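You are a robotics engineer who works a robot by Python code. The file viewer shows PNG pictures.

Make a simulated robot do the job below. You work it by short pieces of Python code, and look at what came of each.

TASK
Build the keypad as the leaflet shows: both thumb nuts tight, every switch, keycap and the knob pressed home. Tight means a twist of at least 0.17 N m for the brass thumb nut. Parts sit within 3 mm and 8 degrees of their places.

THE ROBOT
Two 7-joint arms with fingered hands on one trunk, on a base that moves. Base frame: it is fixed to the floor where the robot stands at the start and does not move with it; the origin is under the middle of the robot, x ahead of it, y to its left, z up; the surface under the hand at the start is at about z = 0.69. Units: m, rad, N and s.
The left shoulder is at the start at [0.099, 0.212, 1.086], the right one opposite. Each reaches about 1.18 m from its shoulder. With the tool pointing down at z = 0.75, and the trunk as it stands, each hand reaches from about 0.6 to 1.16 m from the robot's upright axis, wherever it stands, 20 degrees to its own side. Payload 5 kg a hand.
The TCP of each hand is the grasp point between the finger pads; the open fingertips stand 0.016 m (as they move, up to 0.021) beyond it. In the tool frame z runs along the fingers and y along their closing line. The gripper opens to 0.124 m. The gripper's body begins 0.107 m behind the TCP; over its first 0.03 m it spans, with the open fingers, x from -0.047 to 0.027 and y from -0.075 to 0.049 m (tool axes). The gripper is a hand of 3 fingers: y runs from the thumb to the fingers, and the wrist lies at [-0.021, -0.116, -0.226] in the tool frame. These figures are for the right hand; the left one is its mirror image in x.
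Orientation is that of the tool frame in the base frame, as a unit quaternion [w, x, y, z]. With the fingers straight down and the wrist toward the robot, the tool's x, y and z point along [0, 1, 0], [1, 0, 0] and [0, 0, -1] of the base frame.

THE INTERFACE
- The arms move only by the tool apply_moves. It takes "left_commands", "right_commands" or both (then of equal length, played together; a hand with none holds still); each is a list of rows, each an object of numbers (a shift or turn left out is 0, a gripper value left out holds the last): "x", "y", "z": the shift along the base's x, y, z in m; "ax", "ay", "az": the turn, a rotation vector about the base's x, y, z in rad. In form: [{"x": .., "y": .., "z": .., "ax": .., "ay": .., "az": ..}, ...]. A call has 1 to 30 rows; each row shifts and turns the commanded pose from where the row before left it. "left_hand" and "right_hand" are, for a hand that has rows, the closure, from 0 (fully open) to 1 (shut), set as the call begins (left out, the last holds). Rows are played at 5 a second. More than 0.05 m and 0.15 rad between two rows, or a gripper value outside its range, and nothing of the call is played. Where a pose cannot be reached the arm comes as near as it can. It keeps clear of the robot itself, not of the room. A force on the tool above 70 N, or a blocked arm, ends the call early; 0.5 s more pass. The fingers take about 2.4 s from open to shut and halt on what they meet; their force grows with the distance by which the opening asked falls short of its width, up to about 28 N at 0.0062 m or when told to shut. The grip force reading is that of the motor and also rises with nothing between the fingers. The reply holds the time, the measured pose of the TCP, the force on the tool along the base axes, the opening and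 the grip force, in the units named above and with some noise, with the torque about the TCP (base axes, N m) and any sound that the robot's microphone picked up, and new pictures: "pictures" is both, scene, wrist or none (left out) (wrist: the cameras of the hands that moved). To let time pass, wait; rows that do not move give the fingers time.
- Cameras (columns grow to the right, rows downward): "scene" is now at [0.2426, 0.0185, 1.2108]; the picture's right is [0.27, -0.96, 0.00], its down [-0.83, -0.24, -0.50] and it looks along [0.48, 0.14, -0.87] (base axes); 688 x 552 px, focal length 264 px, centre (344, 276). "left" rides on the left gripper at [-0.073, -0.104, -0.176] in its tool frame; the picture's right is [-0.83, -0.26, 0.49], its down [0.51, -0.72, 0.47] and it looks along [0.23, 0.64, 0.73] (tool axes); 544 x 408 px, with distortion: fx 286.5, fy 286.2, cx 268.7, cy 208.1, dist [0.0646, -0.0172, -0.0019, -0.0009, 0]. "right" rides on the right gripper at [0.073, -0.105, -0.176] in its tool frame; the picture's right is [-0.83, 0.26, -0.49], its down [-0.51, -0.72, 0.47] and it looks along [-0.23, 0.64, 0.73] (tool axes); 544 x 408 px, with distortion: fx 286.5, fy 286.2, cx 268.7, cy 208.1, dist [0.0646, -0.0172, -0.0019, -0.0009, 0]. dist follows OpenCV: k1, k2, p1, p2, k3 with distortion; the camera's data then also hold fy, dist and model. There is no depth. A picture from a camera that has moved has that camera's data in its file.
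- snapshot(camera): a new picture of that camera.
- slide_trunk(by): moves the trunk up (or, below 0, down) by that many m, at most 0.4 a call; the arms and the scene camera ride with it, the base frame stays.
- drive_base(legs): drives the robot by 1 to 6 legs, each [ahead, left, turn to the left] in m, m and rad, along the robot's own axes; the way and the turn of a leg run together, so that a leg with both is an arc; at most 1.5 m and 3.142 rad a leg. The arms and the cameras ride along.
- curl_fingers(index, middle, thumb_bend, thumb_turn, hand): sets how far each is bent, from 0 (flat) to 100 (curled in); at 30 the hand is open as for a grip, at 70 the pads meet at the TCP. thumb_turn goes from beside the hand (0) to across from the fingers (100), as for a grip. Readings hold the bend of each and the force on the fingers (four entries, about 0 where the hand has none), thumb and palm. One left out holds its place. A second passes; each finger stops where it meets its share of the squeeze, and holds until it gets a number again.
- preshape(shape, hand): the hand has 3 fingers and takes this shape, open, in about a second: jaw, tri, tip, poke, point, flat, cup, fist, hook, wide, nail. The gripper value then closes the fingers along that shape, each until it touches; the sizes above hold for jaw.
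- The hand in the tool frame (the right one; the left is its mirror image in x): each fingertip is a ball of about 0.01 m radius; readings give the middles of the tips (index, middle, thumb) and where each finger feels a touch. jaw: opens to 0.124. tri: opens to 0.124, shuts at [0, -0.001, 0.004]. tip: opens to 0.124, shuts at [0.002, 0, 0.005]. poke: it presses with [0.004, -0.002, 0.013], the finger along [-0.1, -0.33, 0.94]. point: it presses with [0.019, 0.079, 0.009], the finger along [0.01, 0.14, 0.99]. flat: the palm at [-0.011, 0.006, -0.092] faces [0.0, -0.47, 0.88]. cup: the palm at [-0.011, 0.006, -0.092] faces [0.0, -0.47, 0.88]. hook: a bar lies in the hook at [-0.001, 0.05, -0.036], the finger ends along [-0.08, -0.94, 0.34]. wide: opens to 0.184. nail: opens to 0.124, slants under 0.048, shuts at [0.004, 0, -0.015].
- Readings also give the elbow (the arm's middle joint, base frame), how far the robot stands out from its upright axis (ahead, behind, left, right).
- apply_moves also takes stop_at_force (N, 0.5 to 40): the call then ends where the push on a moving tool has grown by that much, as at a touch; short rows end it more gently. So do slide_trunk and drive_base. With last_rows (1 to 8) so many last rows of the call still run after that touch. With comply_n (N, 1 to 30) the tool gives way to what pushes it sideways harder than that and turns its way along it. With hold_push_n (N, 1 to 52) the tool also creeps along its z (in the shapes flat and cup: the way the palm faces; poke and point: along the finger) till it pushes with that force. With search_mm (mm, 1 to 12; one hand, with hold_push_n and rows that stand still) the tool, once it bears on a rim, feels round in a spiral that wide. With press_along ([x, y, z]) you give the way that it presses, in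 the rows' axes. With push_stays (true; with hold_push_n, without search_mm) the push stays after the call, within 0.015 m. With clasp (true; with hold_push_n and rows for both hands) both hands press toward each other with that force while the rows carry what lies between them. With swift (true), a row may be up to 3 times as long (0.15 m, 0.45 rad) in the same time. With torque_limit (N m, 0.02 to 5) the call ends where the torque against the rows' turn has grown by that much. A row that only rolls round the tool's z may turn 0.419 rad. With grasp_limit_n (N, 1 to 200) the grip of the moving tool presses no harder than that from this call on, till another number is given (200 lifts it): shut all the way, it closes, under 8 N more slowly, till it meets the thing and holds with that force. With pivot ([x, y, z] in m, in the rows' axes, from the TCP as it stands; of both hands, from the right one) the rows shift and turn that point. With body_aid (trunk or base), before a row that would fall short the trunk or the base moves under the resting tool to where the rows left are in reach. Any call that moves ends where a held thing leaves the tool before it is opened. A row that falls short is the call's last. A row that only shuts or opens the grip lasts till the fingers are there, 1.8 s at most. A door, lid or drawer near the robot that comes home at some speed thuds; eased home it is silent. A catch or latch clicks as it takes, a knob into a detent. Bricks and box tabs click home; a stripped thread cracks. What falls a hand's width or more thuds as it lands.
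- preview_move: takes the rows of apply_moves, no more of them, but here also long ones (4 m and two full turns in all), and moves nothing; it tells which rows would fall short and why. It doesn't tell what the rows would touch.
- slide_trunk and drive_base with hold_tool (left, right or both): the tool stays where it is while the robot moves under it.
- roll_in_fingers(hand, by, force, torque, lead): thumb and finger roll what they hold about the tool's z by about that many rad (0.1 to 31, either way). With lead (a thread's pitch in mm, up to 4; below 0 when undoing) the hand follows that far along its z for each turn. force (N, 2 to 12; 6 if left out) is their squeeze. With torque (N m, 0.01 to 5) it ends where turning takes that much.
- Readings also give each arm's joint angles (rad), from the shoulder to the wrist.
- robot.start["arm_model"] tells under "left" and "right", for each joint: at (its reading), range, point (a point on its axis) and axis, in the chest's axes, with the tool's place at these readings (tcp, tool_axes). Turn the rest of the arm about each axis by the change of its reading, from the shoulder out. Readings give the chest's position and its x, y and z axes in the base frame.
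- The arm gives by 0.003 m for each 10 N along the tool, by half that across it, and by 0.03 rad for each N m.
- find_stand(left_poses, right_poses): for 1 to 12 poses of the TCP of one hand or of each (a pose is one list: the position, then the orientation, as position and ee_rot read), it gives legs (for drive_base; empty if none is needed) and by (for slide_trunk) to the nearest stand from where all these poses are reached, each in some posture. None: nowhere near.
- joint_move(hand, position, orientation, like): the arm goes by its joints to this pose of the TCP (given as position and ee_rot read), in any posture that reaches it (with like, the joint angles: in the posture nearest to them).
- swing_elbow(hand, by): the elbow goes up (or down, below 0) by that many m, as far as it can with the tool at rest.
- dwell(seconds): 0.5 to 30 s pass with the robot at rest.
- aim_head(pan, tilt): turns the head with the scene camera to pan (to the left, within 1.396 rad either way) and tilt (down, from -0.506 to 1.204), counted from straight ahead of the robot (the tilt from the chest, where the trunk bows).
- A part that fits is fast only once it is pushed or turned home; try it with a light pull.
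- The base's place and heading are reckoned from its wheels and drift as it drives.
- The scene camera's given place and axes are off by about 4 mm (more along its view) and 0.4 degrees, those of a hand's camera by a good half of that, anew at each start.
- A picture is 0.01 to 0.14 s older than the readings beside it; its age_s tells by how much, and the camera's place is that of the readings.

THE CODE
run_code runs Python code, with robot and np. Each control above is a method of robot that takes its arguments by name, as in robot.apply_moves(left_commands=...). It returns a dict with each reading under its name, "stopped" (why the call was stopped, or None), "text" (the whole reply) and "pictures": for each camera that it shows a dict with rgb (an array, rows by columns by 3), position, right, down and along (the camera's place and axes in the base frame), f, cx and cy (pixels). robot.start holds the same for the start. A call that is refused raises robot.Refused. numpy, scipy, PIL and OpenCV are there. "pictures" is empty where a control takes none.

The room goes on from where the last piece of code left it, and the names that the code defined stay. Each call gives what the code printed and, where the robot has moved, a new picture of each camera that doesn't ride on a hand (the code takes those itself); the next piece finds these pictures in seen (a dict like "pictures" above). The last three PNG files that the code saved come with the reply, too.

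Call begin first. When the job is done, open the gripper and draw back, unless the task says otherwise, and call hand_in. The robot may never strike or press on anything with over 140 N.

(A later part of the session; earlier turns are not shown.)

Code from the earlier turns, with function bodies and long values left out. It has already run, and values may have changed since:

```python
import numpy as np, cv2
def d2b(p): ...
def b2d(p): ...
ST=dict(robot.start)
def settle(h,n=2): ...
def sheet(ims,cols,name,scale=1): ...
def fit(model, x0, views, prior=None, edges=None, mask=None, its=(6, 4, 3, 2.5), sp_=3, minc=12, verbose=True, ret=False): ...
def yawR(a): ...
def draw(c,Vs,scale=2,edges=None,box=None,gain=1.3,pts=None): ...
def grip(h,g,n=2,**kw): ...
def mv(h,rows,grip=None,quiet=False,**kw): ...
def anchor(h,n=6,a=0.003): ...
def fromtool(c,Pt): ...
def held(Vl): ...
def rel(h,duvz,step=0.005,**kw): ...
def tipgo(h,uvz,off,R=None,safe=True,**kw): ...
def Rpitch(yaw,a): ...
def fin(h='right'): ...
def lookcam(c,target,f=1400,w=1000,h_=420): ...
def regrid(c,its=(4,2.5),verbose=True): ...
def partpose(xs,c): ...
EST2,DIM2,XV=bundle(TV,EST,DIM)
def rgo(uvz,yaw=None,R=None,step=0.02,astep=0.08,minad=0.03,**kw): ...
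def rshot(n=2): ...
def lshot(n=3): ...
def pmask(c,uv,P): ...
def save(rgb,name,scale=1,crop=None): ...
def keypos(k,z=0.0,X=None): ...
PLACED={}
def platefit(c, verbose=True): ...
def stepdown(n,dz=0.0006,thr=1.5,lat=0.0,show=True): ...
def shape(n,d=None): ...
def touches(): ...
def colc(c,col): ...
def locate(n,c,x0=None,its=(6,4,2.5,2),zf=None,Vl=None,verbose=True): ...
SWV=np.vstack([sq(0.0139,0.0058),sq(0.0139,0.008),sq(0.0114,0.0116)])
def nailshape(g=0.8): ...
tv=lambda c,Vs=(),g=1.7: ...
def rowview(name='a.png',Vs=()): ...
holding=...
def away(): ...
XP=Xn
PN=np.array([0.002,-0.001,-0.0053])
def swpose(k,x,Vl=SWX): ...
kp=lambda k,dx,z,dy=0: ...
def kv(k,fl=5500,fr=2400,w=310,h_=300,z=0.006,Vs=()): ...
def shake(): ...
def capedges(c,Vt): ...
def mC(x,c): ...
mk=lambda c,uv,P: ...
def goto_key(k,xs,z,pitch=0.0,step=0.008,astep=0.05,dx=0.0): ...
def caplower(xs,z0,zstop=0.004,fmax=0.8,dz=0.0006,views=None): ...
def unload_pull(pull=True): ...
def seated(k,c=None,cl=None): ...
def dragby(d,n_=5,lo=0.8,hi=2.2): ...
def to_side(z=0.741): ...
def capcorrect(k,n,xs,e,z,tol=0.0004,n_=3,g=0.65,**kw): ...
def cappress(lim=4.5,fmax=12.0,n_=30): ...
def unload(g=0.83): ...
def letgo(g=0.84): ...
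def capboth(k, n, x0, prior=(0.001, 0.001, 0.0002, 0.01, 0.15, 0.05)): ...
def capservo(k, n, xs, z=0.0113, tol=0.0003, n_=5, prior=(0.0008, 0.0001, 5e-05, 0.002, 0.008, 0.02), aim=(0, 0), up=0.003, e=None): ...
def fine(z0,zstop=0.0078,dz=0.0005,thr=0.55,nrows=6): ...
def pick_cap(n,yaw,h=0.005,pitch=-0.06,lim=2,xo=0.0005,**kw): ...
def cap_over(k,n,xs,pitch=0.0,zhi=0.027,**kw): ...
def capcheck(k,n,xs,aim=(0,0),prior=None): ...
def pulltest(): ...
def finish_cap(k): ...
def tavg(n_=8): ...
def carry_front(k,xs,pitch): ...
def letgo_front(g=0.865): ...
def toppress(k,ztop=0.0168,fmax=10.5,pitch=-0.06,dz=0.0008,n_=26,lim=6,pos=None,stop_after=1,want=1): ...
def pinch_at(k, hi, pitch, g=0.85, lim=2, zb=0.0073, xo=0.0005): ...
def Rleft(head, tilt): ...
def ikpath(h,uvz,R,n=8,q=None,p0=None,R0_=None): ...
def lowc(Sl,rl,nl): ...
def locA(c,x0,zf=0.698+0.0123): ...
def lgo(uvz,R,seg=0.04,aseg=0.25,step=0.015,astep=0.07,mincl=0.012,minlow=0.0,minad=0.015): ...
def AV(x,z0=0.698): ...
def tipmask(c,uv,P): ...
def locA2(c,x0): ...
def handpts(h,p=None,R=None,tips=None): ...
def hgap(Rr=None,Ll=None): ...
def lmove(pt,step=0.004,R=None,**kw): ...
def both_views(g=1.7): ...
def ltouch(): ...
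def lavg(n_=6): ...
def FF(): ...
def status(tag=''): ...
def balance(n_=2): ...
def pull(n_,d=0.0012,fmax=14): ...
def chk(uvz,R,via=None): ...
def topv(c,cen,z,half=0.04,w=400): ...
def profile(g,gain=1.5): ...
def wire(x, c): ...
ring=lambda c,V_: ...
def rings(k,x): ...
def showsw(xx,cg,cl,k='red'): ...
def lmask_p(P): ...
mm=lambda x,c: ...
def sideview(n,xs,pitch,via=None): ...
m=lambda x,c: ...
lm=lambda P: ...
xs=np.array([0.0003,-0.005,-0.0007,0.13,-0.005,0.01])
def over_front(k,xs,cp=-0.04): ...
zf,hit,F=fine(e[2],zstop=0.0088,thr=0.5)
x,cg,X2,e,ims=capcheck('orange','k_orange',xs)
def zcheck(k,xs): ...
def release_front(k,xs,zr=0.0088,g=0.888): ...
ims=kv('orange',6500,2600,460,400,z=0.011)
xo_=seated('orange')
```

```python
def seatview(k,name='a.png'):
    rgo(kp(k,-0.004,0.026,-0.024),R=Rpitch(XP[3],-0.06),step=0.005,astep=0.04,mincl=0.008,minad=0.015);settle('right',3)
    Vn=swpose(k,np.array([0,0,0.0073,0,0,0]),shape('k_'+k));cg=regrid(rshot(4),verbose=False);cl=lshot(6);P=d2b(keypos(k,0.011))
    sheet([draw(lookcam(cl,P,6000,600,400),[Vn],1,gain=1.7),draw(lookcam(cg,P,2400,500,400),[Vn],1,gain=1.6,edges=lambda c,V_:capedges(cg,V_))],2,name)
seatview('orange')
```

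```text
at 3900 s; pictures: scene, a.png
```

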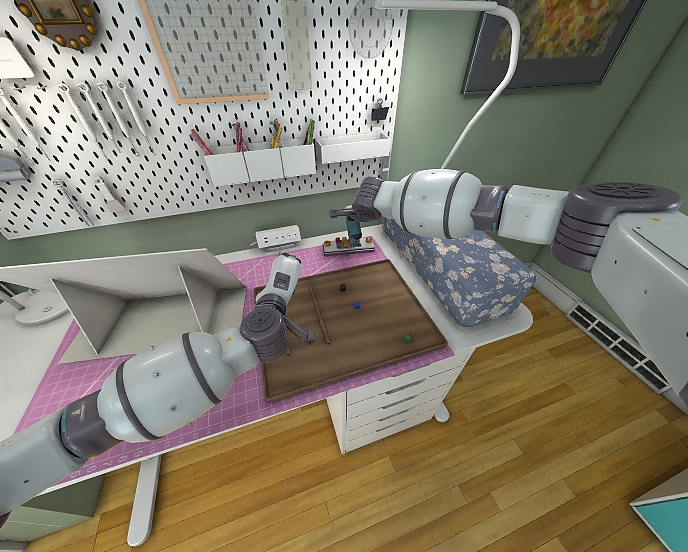

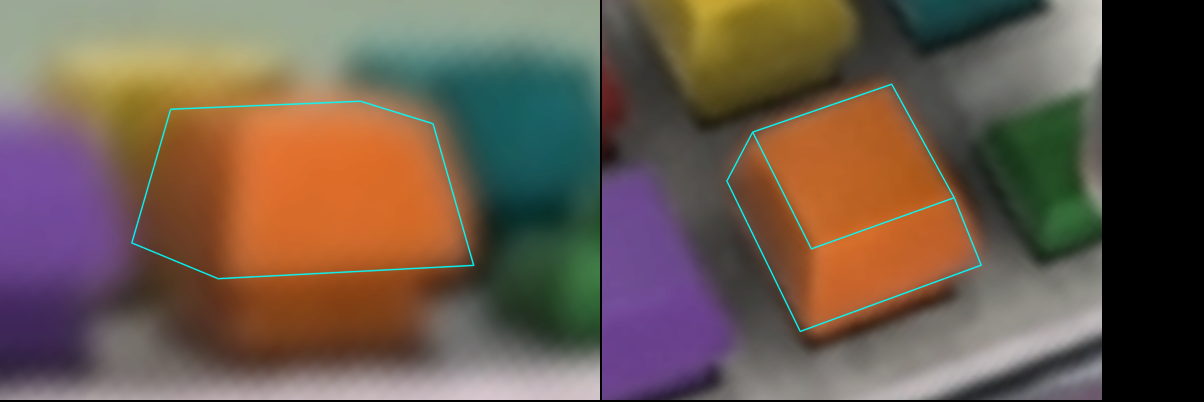

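```python
def press_and_look(k,pitch=-0.06):
    snd=toppress(k,pitch=pitch,fmax=10.8)
    if snd: PLACED[k]=0.016
    away();nailshape(0.82);anchor('right',4);settle('right',2);rowview('b.png')
    cg=regrid(rshot(3));print(platefit(cg),XP)
    save(draw(lookcam(cg,d2b(keypos('orange',0.008)+[0.008,-0.01,0]),1500,800,400),[],1,gain=1.3),'a.png')
press_and_look('orange')
```

```text
dz -0.8 z 0.7308 [-0.2  0.2  0. ] [0.  0.  0.1] [[6.0, 6.0, -14.0], [3.0, -10.0, -17.0]]
  dz -1.6 z 0.7302 [-0.2  0.4  0.6] [0.1 0.1 0. ] [[6.0, 6.0, -14.0], [3.0, -10.0, -17.0]]
  dz -2.4 z 0.7302 [0.5 0.1 0.6] [0. 0. 0.] [[6.0, 6.0, -14.0], [3.0, -10.0, -17.0]]
  dz -3.2 z 0.7299 [ 0.2 -0.   1.3] [0.1 0.  0. ] [[7.0, 6.0, -15.0], [3.0, -10.0, -17.0]]
  dz -4.0 z 0.7281 [0.8 0.3 3. ] [0. 0. 0.] [[7.0, 6.0, -15.0], [3.0, -10.0, -17.0]]
  dz -4.8 z 0.7281 [0.5 0.2 3.6] [0. 0. 0.] [[7.0, 6.0, -15.0], [3.0, -10.0, -17.0]]
  dz -5.6 z 0.7278 [ 0.5 -0.1  5.3] [0.  0.  0.1] [[7.0, 6.0, -15.0], [3.0, -9.0, -16.0]]
  dz -6.4 z 0.7293 [ 0.4 -0.7  6.4] [0.  0.1 0.1] [[7.0, 6.0, -15.0], [3.0, -9.0, -16.0]]
  dz -7.2 z 0.7293 [ 0.4 -0.6  7. ] [0.  0.  0.1] [[7.0, 6.0, -15.0], [3.0, -9.0, -16.0]]
  dz -8.0 z 0.7292 [0.4 0.4 8.1] [0.  0.1 0.1] [[7.0, 6.0, -15.0], [3.0, -9.0, -16.0]]
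  SOUND ['heard: snap']
  dz -8.8 z 0.7290 [-0.1 -0.8  9.7] [0.1 0.  0. ] [[7.0, 6.0, -15.0], [3.0, -9.0, -16.0]]
  dz -9.6 z 0.7290 [ 0.2 -0.1  9.6] [0.1 0.1 0.1] [[7.0, 6.0, -15.0], [3.0, -9.0, -16.0]]
unloaded [-0.   0.1  0. ]
orange [('heard: snap', np.float64(9.7))]
  regrid n 190 tool shift [ 0.65 -0.1  -0.19] rot [ 0.2  0.7 -5.1]
fit n 19 med|e| 0.07 inl 1.00 [ 0.82   -0.1838  0.719  -0.1824]
[ 0.82   -0.1838  0.719  -0.1824] [ 0.8203 -0.1839  0.719  -0.1825]
at 3934 s; pictures: scene, b.png, a.png
```

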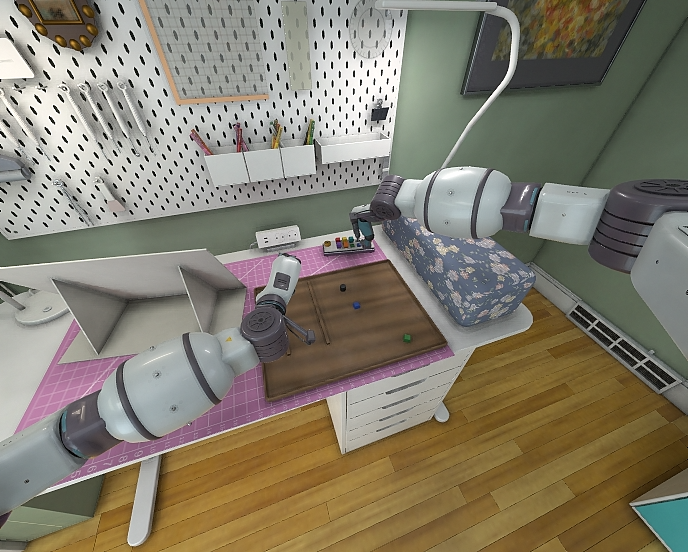

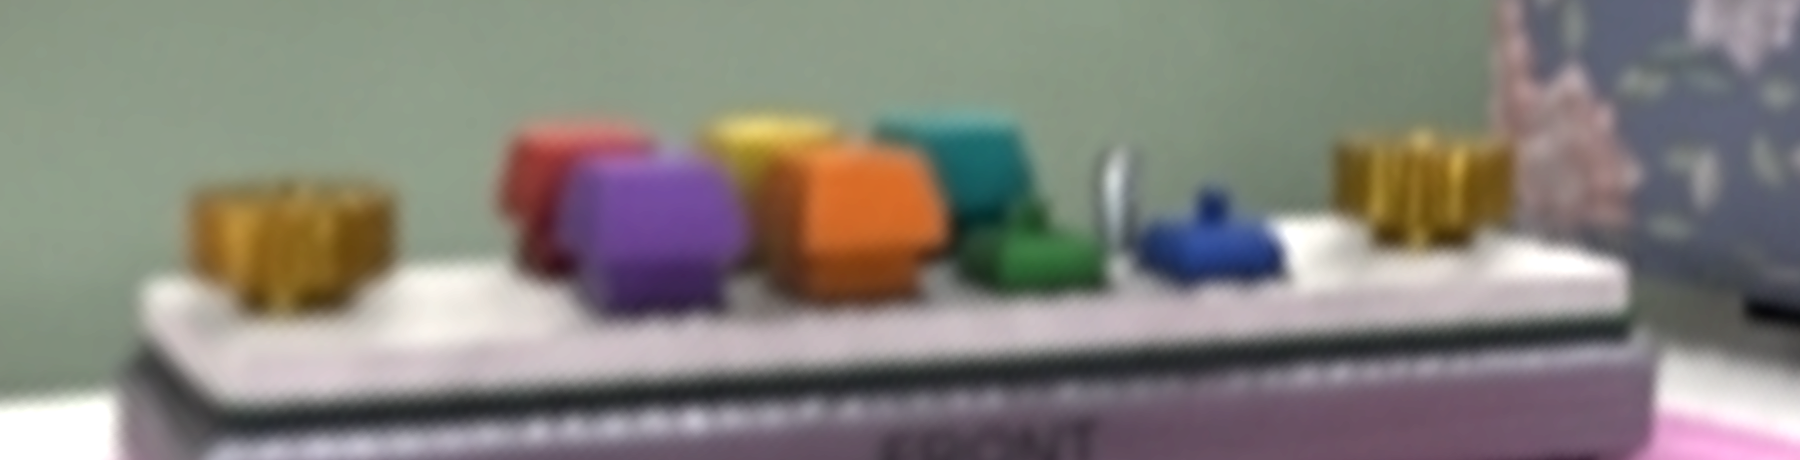

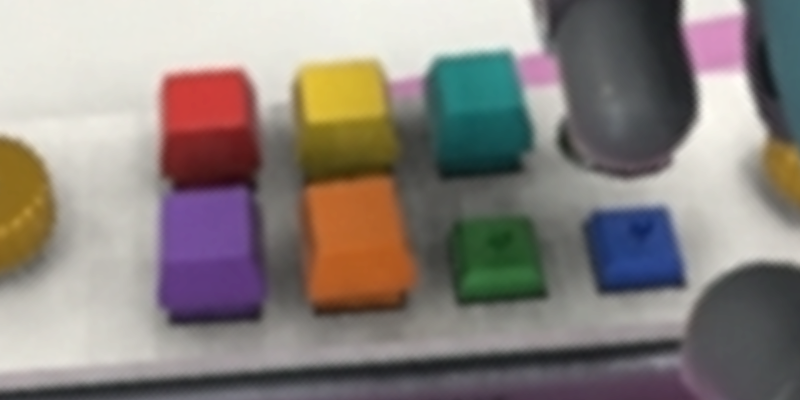

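```python
rgo([0.60,-0.20,0.75],R=Rpitch(-0.1,-0.03),mincl=0.008)
rgo([0.50,-0.21,0.745],R=Rpitch(-0.2,0),mincl=0.008)
rgo([0.425,-0.222,0.725],R=Rpitch(-0.2,0),step=0.012,mincl=0.008);anchor('right',4);settle('right',3)
c=rshot(4);x,im=locate('k_green',c);print(x);EST2['k_green']=x
grip('right',1.0,6,grasp_limit_n=4)
R=Rpitch(-0.2,0.0)
tipgo('right',[x[0],x[1],0.698+0.0095+0.008],PN,R=R,step=0.006,mincl=0.008);settle('right',2)
tipgo('right',[x[0],x[1],0.698+0.0095+0.002],PN,R=R,step=0.002,mincl=0.008);settle('right',3)
stepdown(10,0.0006,1.2)
c=rshot(3);sheet([im,tv(c)],2,'a.png')
```

```text
fit n 56 med|e| 0.20 inl 0.95 [ 0.4114 -0.2039 -0.5289]
[ 0.4114 -0.2039 -0.5289]
  z 0.7035 [-0.  -0.  -0.1] [0. 0.]
  z 0.7030 [ 0.2 -0.3  0. ] [0.1 0. ]
  z 0.7024 [ 0.4  0.  -0. ] [0.1 0. ]
  z 0.7020 [ 0.2 -0.1  1.3] [0. 0.]
at 3953 s; pictures: scene, a.png
```

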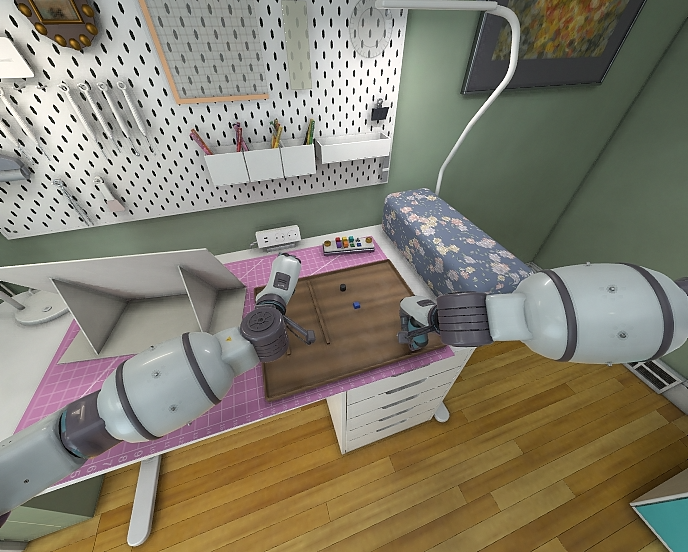

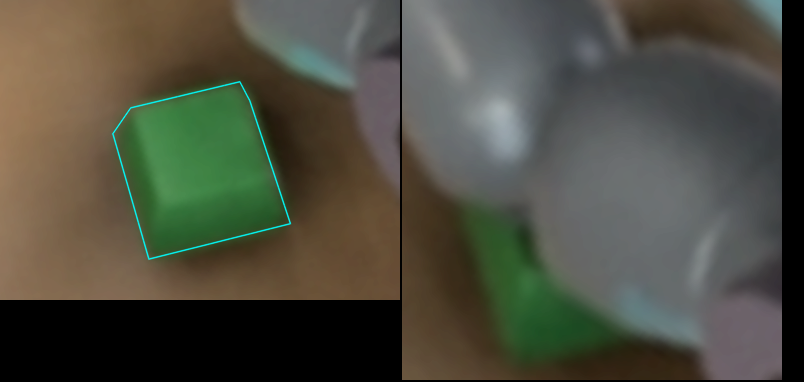

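```python
dragby([0.048,0.006],n_=12)
rel('right',[0,-0.008,0.006],0.005);settle('right',3)
c=rshot(3);x,im=locate('k_green',c,[0.459,-0.198,-0.53]);print(x);EST2['k_green']=x
xs,ims=pick_cap('k_green',-0.53,h=0.0058,pitch=-0.13,lim=2,xo=0.0005);tavg(4)
sheet(ims,4,'a.png')
```

```text
[-0.2 -0.3  0.7] [ 0.1 -0.1  2.4] [0. 0. 1.] [0.1 0.3 0.9] [-0.2 -0.3  0.9] [-0.5  0.3  0.5] [-0.2 -0.1  2.6] [-0.8 -0.   2.1] [0.2 0.1 2. ] [-0.1 -0.1  0.6] [ 0.4 -0.2  2.5] [ 0.  -0.1  1. ] fit n 46 med|e| 0.18 inl 1.00 [ 0.4591 -0.198  -0.5181]
[ 0.4591 -0.198  -0.5181]
[([0.1, 0.0, 0.1], -0.2), ([0.1, 0.1, 0.1], -0.3), ([0.0, 0.0, 0.0], -0.5), ([0.0, 0.0, 0.1], -0.7), ([0.1, 0.0, 0.0], 0.8), ([0.0, 0.1, 0.0], 0.5), ([0.0, 0.1, 0.0], 0.4)]
fit n 26 med|e| 0.07 inl 1.00 [ 0.4588 -0.1979 -0.513 ]
foot in tool [  0.58  -1.33  -0.43 131.39   0.69  -3.86] ff [0.1, 0.1, 0.0, 0.0, 0.0, 0.0] F [0.37, -0.01, -0.06]
  gap 0.0103 ff [1.8, 0.0, 0.1, 0.0, 1.5, 0.0] tips [[5.9, 14.4, -15.3], [3.2, -18.3, -15.7]] z 0.6977 F [0.9, 0.4, 0.8] grip 2.0 t 3991.3
[[0.0005, 0.0068, -0.0068], None, [-0.002, -0.0104, -0.0051]]
[[0.0, 0.0068, -0.0069], None, [-0.0019, -0.0098, -0.0063]]
  gap 0.0103 ff [1.7, 0.0, 0.0, 0.0, 1.4, 0.0] tips [[5.9, 14.4, -15.3], [3.2, -18.3, -15.7]] z 0.7011 F [0.5, -0.1, 0.5] grip 2.0 t 3992.9
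in hand [  0.9  -3.2  -0.4 131.4   0.7   4.2] [  0.9  -3.2  -0.4 131.4   0.7   7.3]
touch [[0.1, 7.0, -6.8], [-1.9, -10.2, -6.0]] width 17.2 mid -1.59 gap 0.0103 t 3994.1
at 3994 s; pictures: scene, a.png
```

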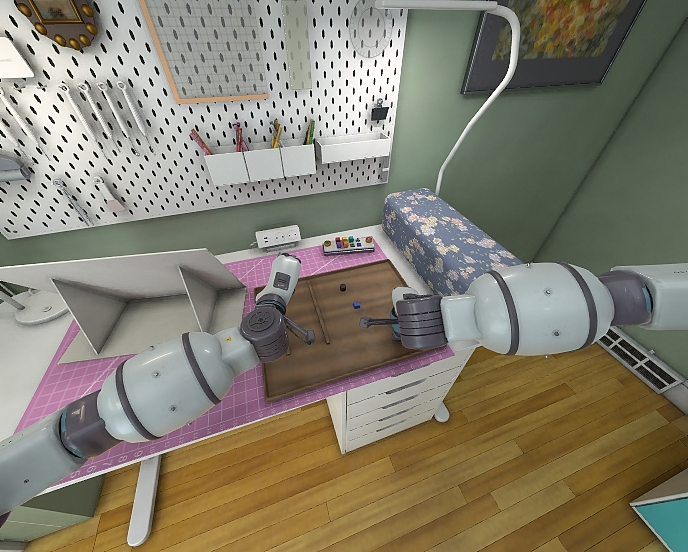

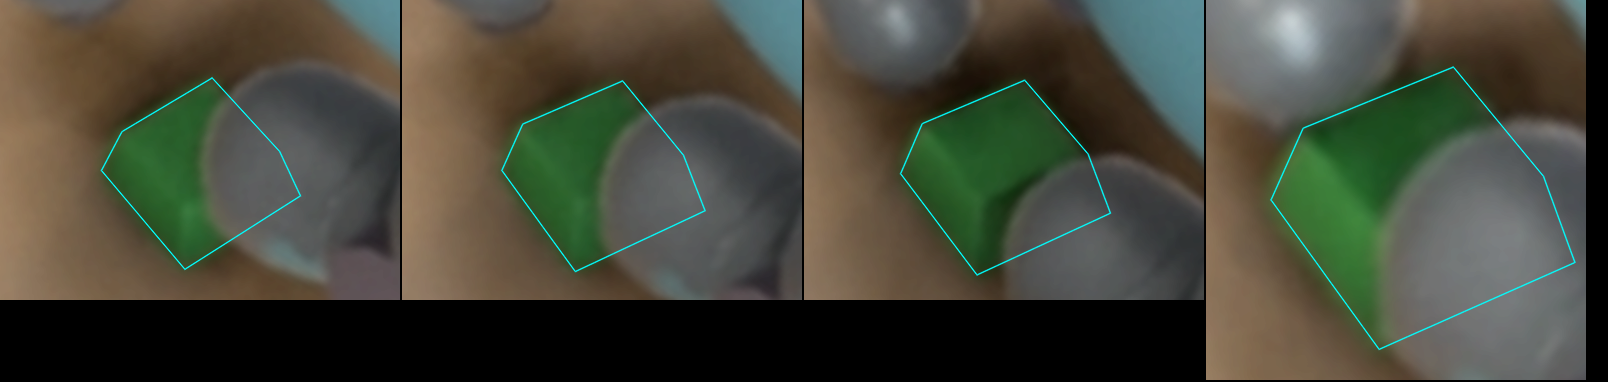

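```python
rgo([0.49,-0.195,0.7015],R=Rpitch(-0.15,-0.13),step=0.004,astep=0.025,mincl=0.008,minad=0.015);holding(0.7)
x2,ims=sideview('k_green',xs,-0.13,via=[([0.56,-0.185,0.708],0.15),([0.63,-0.165,0.712],0.35)])
cl=lshot(5);cg=regrid(rshot(3),verbose=False);P=fromtool(cg,(0.002,-0.003,-0.006))
xa=np.array([0.0008,-0.004,-0.0004,0.131,0,0.007])
sheet(ims+[draw(lookcam(cl,P,4500,600,380),[held(shape('k_green'))(xa,cg)],1,gain=1.9)],3,'a.png')
```

```text
touch [[0.3, 7.5, -5.8], [-2.0, -10.2, -5.9]] width 17.7 mid -1.38 gap 0.0103 t 4009.0
stereo [  0.96  -3.33  -0.39 103.77  -5.23  15.62  -1.1   -0.19]
at 4009 s; pictures: scene, a.png
```

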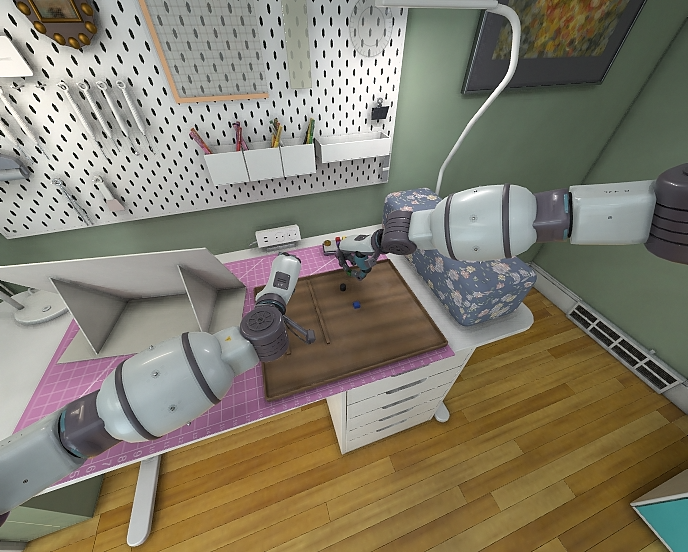

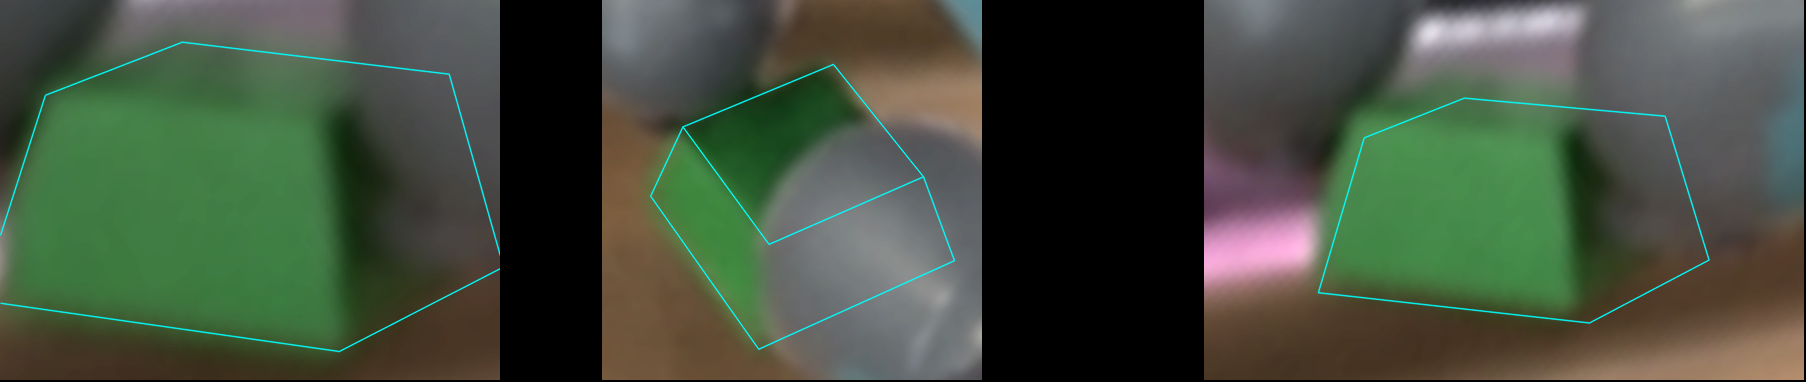

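```python
xs=np.array([0.0008,-0.0038,-0.0005,0.12,-0.003,0.01])
over_front('green',xs)
x,cg,X2,e,ims=capservo('green','k_green',xs,z=0.0118,tol=0.00035)
zf,hit,F=fine(e[2],zstop=0.0095,thr=0.5);print(zf,hit,touches())
x,cg,X2,e,ims2=capcheck('green','k_green',xs)
sheet(ims+ims2,4,'a.png')
```

```text
touch [[-0.8, 6.6, -5.8], [-2.2, -9.9, -6.5]] width 16.6 mid -1.64 gap 0.0103 t 4018.5
  cap-aim [ 1.16 -0.02 12.23] rot [ -3. -38.  -6.] plate [-0.4 -0.  -0.  -0.6] [[-0.0012, 0.0076, -0.0058], None, [-0.002, -0.0104, -0.0055]]
  cap-aim [ 0.26  0.12 12.09] rot [ -3. -38.  -5.] plate [-0.4 -0.  -0.  -0.5] [[-0.001, 0.0064, -0.0063], None, [-0.0024, -0.0101, -0.0062]]
  cap z 11.6 [-0.18 -0.03 -0.14] [1.4 1.4]
  cap z 11.1 [ 0.18 -0.07 -0.13] [1.4 1.3]
  cap z 10.6 [0.31 0.01 0.05] [1.5 1.5]
  cap z 10.1 [ 0.41 -0.32  0.47] [1.9 1.4]
  cap z 9.6 [ 0.25 -0.35  0.68] [2.  1.3]
0.009586488997138487 True [[0.0006, 0.0074, -0.0056], None, [-0.0021, -0.0096, -0.0051]]
  cap-aim [-0.8   0.25  9.39] rot [ -3. -38.  -5.] plate [-0.3 -0.  -0.  -0.4] [[0.0006, 0.0074, -0.0056], None, [-0.0021, -0.0096, -0.0051]]
at 4030 s; pictures: scene, a.png
```

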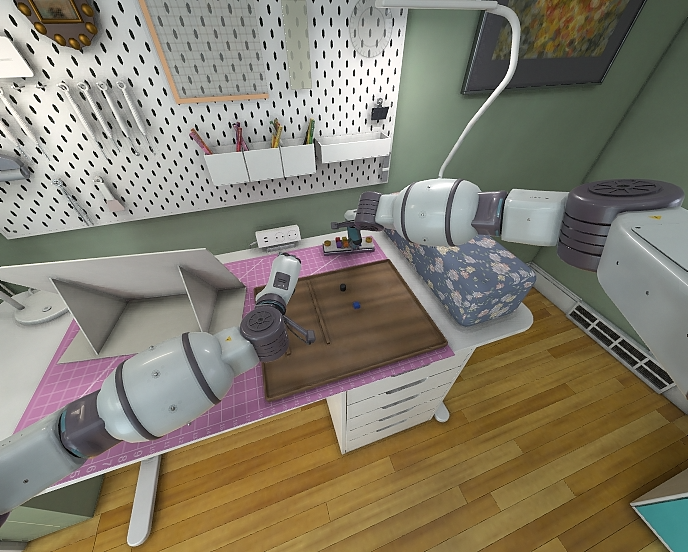

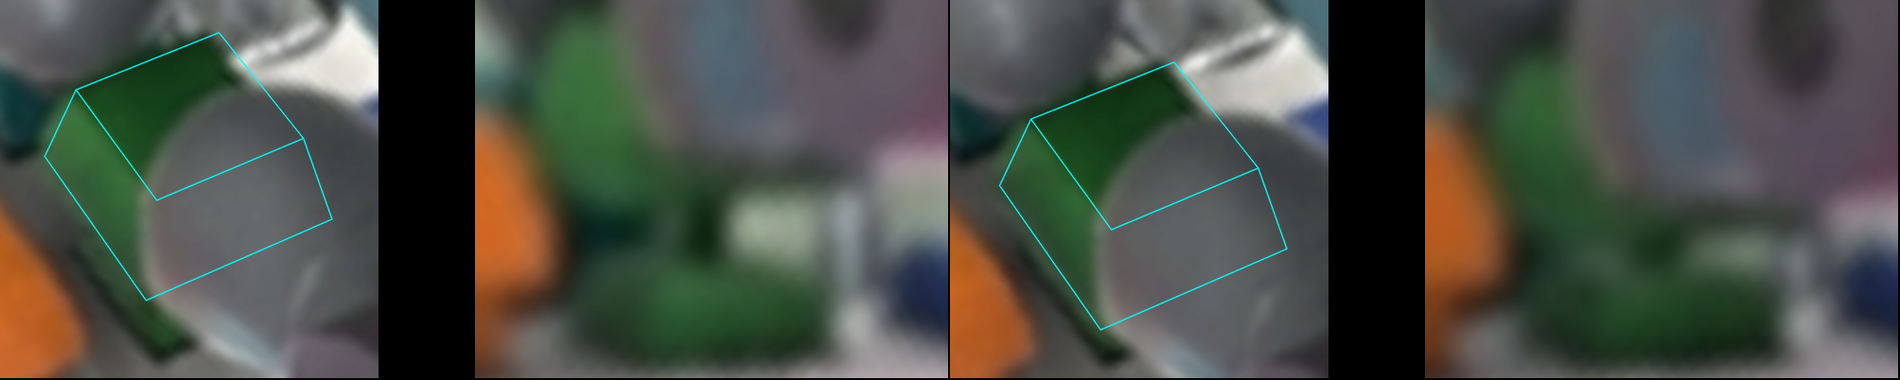

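```python
rel('right',[0.0007,-0.0003,0.0045],0.0012);settle('right',2)
x,cg,X2,e,ims=capservo('green','k_green',xs,z=0.0110,tol=0.0003,n_=1,up=0.0027)
print(e)
```

```text
cap-aim [ 0.55  0.16 11.53] rot [ -3. -38.  -5.] plate [-0.4 -0.  -0.  -0.6] [[-0.0015, 0.0069, -0.0055], None, [-0.0027, -0.0107, -0.0062]]
[0.0006 0.0001 0.0115]
at 4034 s; pictures: scene
```

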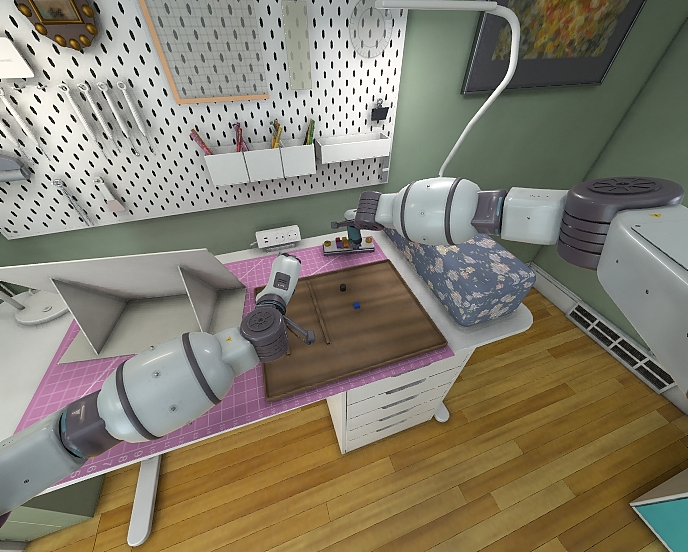

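```python
def fine2(k,n,xs,zstop=0.0089,thr=0.55,dz=0.0005,gain=0.6):
    d=np.zeros(2)
    for i in range(14):
        w=d2b([d[0],d[1],-dz]);r=mv('right',[dict(x=float(w[0]),y=float(w[1]),z=float(w[2]))]+[dict(z=0)]*5);F=b2d(np.array(ST['right_mean force']));ff=np.array(ST['right_finger forces'])
        cg=regrid(rshot(3),verbose=False);X2=platefit(cg,False);e=b2d(partpose(xs,cg)[0])-keypos(k,0,X2)
        print('  e',((e@yawR(XP[3]))*1000).round(2),F.round(2),ff[[0,4]])
        if F[2]>thr or e[2]<zstop: break
        d=-gain*e[:2]*(np.linalg.norm(e[:2])>0.0003)*(e[2]<0.0109)
    return e,F
e,F=fine2('green','k_green',xs)
sheet(kv('green',6500,2600,460,400,z=0.011),2,'a.png')
```

```text
e [ 0.58  0.21 10.59] [0.   0.19 0.14] [1.6 1.4]
  e [ 0.53  0.18 10.57] [-0.18  0.24  0.07] [1.7 1.6]
  e [0.54 0.21 9.57] [0.08 0.37 0.16] [1.7 1.6]
  e [0.47 0.17 9.56] [ 0.19  0.28 -0.15] [1.7 1.6]
  e [-0.42 -0.68  9.02] [ 0.4  -0.21  0.8 ] [1.8 0.8]
at 4040 s; pictures: scene, a.png
```

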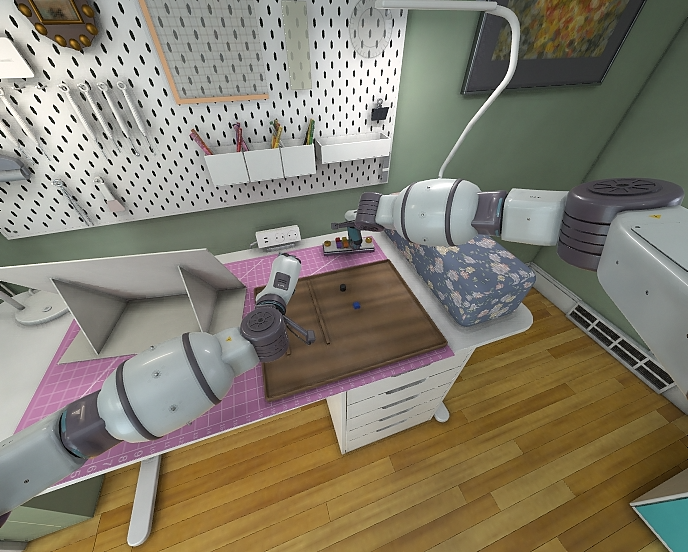

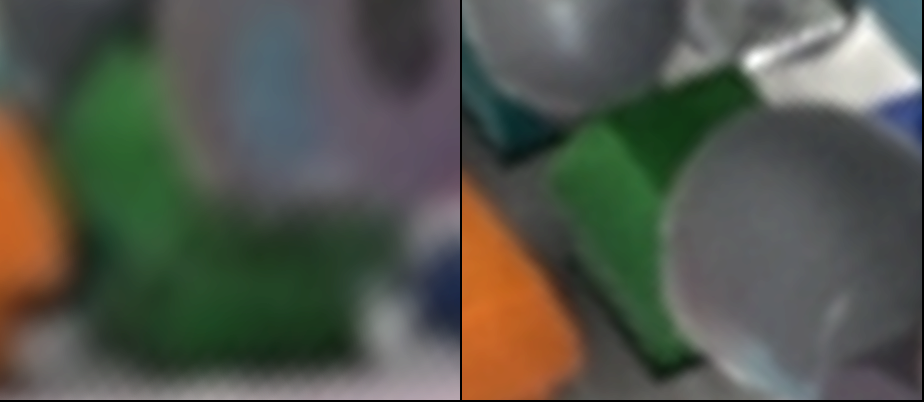

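```python
def capworld(k,x0,lmask=None,prior=(0.002,0.002,0.001,0.2,0.1,0.1)):
    cg=regrid(rshot(5),verbose=False);cl=lshot(8);Vl=shape('k_'+k)
    m=lambda x,c:swpose(k,x,Vl)+(-0.0004*c['down'] if c['hand']=='left' else 0)
    P=d2b(keypos(k,0.011));ims=[]
    xx=fit(m,np.array(x0),[colc(cg,k)],prior=list(prior),edges=capedges,mask=pmask,its=(2.5,2,1.5),sp_=0.8,minc=10,verbose=False);print((xx*1000).round(1))
    sheet([draw(lookcam(cl,P,7000,560,440),[m(xx,cl),swpose(k,np.array([0,0,-0.0052,0,0,0]),SWV)],1,gain=2.2),draw(lookcam(cl,P,7000,560,440),[],1,gain=2.8),draw(lookcam(cg,P,3000,440,440),[m(xx,cg)],1,gain=2.2,edges=lambda c,V_:capedges(cg,V_))],3,'a.png');return xx
tavg(4);print(b2d(np.array(ST['right_mean force'])),ST['right_finger forces'])
xx=capworld('green',[0,0,0.009,0.1,-0.04,0])
```

```text
touch [[0.2, 5.9, -5.7], [-2.1, -9.0, -6.2]] width 14.9 mid -1.55 gap 0.0088 t 4041.3
[ 1.2481 -0.5241  0.67  ] [2.0, 0.0, 0.1, 0.1, 0.7, 0.0]
[  -0.4    0.5    8.8  176.6 -135.    -6.3]
at 4041 s; pictures: scene, a.png
```

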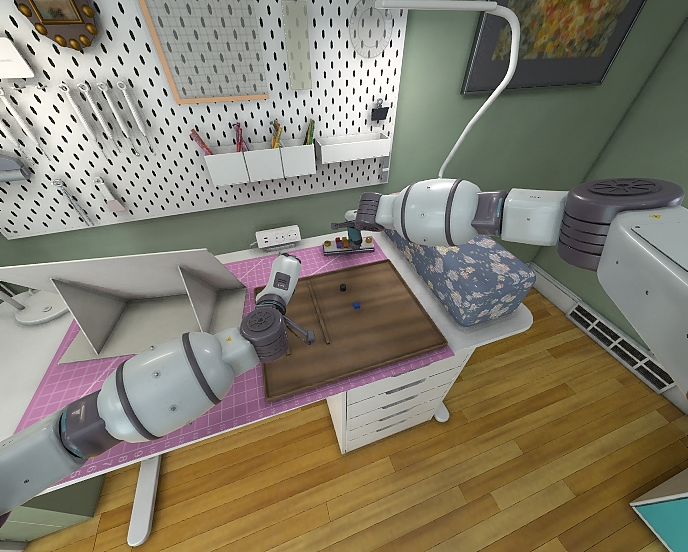

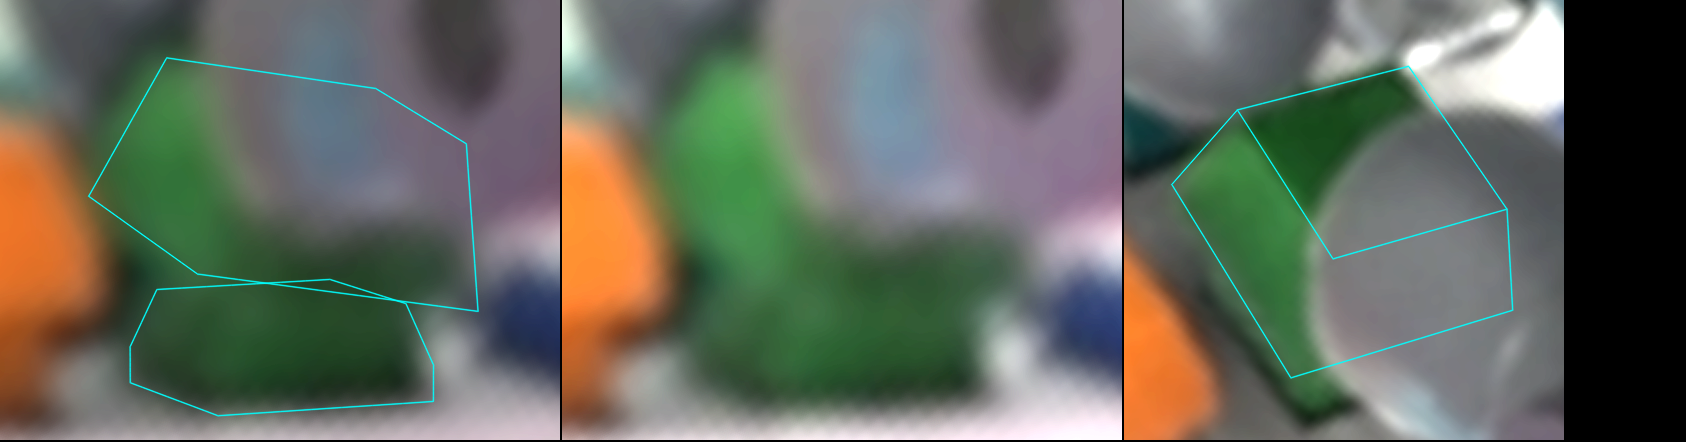

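```python
w=d2b([0.0003,0.0004,0.0005]);r=mv('right',[dict(x=float(w[0]),y=float(w[1]),z=float(w[2]))]+[dict(z=0)]*4,grip=0.888);fin();print(touches(),b2d(np.array(ST['right_mean force'])).round(1))
rel('right',[0,0,0.004],0.001);fin();rel('right',[0,0,0.008],0.003);settle('right',2)
seatview('green')
```

```text
gap 0.0135 ff [0.0, 0.0, 0.1, 0.0, 0.0, 0.0] tips [[4.3, 16.9, -13.8], [2.8, -18.3, -16.1]] z 0.7275 F [0.4, 0.4, 0.3] grip 0.1 t 4043.1
[None, None, None] [0.1 0.1 0.1]
  gap 0.0135 ff [0.0, 0.1, 0.0, 0.0, 0.0, 0.0] tips [[4.3, 16.9, -13.8], [2.8, -18.3, -16.1]] z 0.7303 F [0.3, -0.3, 0.3] grip 0.1 t 4044.1
at 4048 s; pictures: scene, a.png
```

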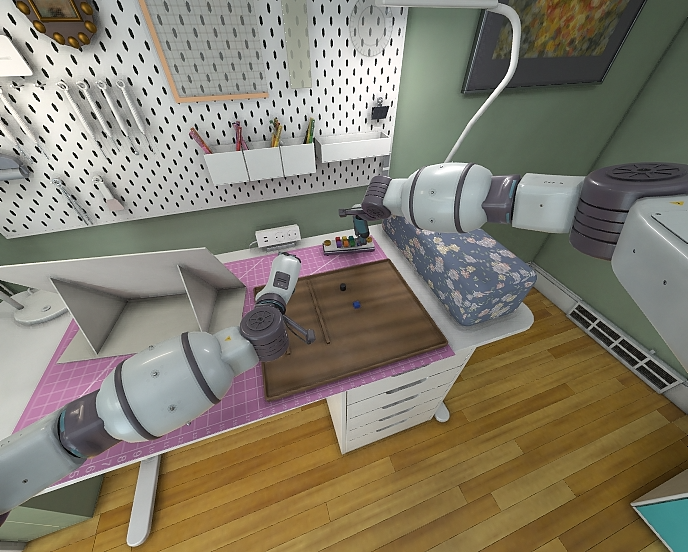

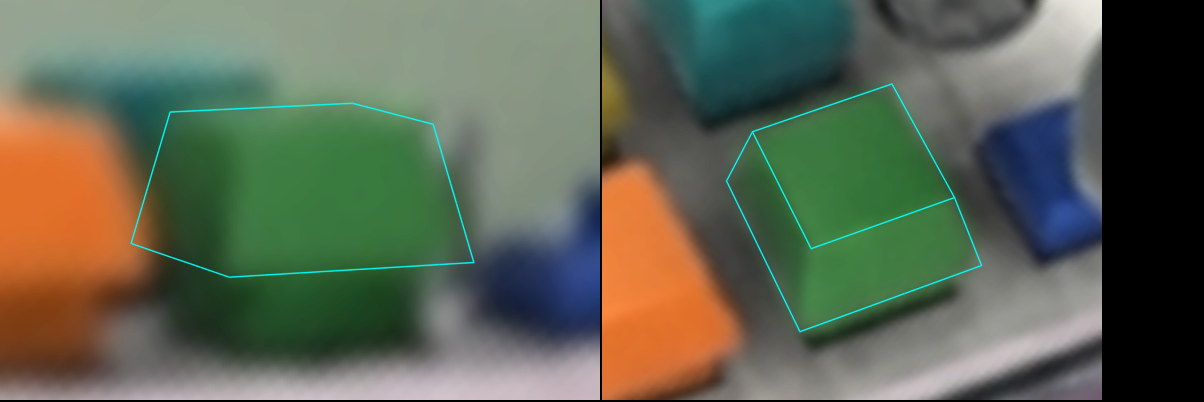

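```python
press_and_look('green')
```

```text
dz -0.7 z 0.7314 [-0.2  0.1 -0.2] [0. 0. 0.] [[5.0, 6.0, -14.0], [2.0, -10.0, -17.0]]
  dz -1.5 z 0.7295 [ 0.5 -0.1  0.7] [0. 0. 0.] [[8.0, 6.0, -16.0], [2.0, -10.0, -17.0]]
  dz -2.3 z 0.7295 [0.5 0.4 0.8] [0. 0. 0.] [[8.0, 6.0, -16.0], [2.0, -10.0, -17.0]]
  dz -3.1 z 0.7293 [-0.2  0.3  2.1] [0.  0.  0.1] [[8.0, 6.0, -16.0], [2.0, -10.0, -17.0]]
  dz -3.9 z 0.7289 [0.8 0.2 3.8] [0.1 0.  0. ] [[8.0, 6.0, -16.0], [2.0, -10.0, -17.0]]
  dz -4.7 z 0.7286 [ 0.7 -0.5  5.4] [0.1 0.  0. ] [[8.0, 6.0, -16.0], [2.0, -10.0, -17.0]]
  dz -5.5 z 0.7285 [ 0.4 -0.8  6. ] [0.1 0.  0. ] [[8.0, 6.0, -16.0], [2.0, -10.0, -17.0]]
  dz -6.3 z 0.7296 [ 0.2 -0.7  7.4] [0.1 0.  0.1] [[8.0, 6.0, -16.0], [2.0, -10.0, -17.0]]
  dz -7.1 z 0.7296 [-0.2 -0.7  7.2] [0. 0. 0.] [[8.0, 6.0, -16.0], [2.0, -10.0, -17.0]]
  SOUND ['heard: snap']
  dz -7.9 z 0.7295 [-0.4 -0.4  8.3] [0. 0. 0.] [[7.0, 6.0, -16.0], [3.0, -10.0, -18.0]]
  dz -8.7 z 0.7293 [-1.5  0.1  9.6] [0.1 0.  0. ] [[7.0, 5.0, -16.0], [3.0, -10.0, -18.0]]
unloaded [-0.  -0.   0.4]
green [('heard: snap', np.float64(8.3))]
  regrid n 189 tool shift [ 1.05  0.31 -0.04] rot [ 2.6 -1.3 -3.7]
fit n 20 med|e| 0.05 inl 1.00 [ 0.82   -0.1838  0.719  -0.1825]
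[ 0.82   -0.1838  0.719  -0.1825] [ 0.8203 -0.1839  0.719  -0.1825]
at 4078 s; pictures: scene, b.png, a.png
```

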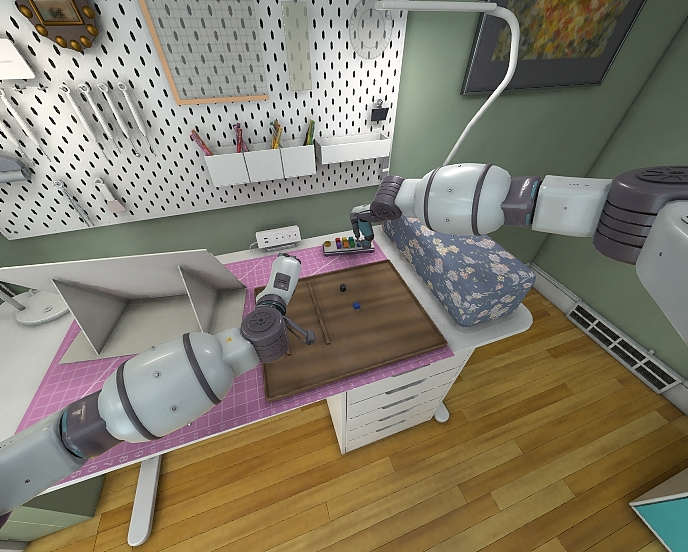

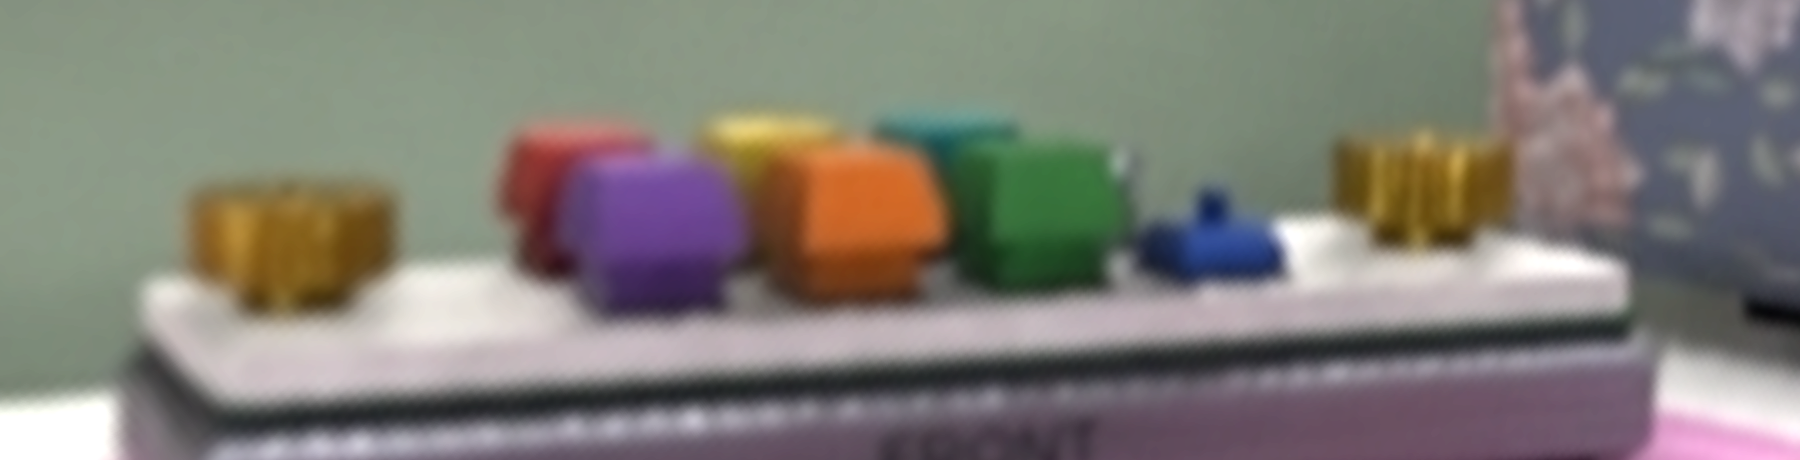

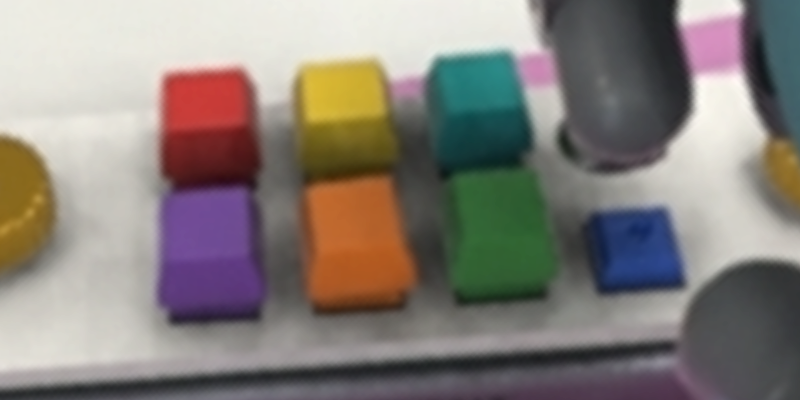

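```python
rgo([0.66,-0.18,0.75],R=Rpitch(-0.04,-0.03),mincl=0.008)
xs,ims=pick_cap('k_blue',-0.04,h=0.0056,pitch=-0.10,lim=2,xo=0.0005);tavg(4)
sheet(ims,4,'b.png')
rgo([0.565,-0.15,0.7018],R=Rpitch(0.1,-0.10),step=0.004,astep=0.025,mincl=0.008,minad=0.015);holding(0.7)
x2,ims=sideview('k_blue',xs,-0.10,via=[([0.60,-0.165,0.710],0.25),([0.64,-0.16,0.713],0.35)])
sheet(ims,2,'a.png')
```

```text
[([0.0, 0.1, 0.0], 0.0), ([0.1, 0.1, 0.1], 1.4), ([0.0, 0.0, 0.0], -0.5), ([0.1, 0.0, 0.0], 0.4), ([0.0, 0.1, 0.0], -0.7), ([0.0, 0.0, 0.0], -0.2), ([0.0, 0.0, 0.0], 0.5)]
fit n 25 med|e| 0.04 inl 1.00 [ 0.5564 -0.1189 -0.0348]
foot in tool [ 0.41 -0.97 -0.63 99.86  1.17 -1.72] ff [0.0, 0.0, 0.1, 0.0, 0.1, 0.0] F [0.19, -0.14, -0.04]
  gap 0.0084 ff [3.0, 0.0, 0.1, 0.0, 2.5, 0.1] tips [[5.7, 13.0, -13.9], [1.6, -18.8, -16.2]] z 0.698 F [0.2, 0.4, 0.8] grip 2.2 t 4096.0
[[0.0005, 0.0061, -0.0053], None, [-0.0035, -0.01, -0.0051]]
[[0.0002, 0.0061, -0.0047], None, [-0.0028, -0.0098, -0.0049]]
  gap 0.0079 ff [2.4, 0.1, 0.1, 0.0, 2.2, 0.0] tips [[5.8, 13.1, -14.3], [1.6, -18.8, -16.2]] z 0.6988 F [-0.5, 0.3, -0.2] grip 2.5 t 4097.5
in hand [  0.3  -3.8  -0.6  99.9   1.6 -54.2] [  0.4  -4.   -0.6 100.    1.9 -56.6]
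touch [[0.0, 6.1, -5.1], [-2.6, -10.2, -5.0]] width 16.3 mid -2.08 gap 0.0079 t 4098.7
touch [[0.1, 6.4, -4.9], [-3.0, -10.1, -5.1]] width 16.5 mid -1.84 gap 0.0079 t 4109.4
stereo [  0.12  -4.25  -0.62 112.8  -63.6  -39.03  -1.25   0.54]
at 4109 s; pictures: scene, b.png, a.png
```

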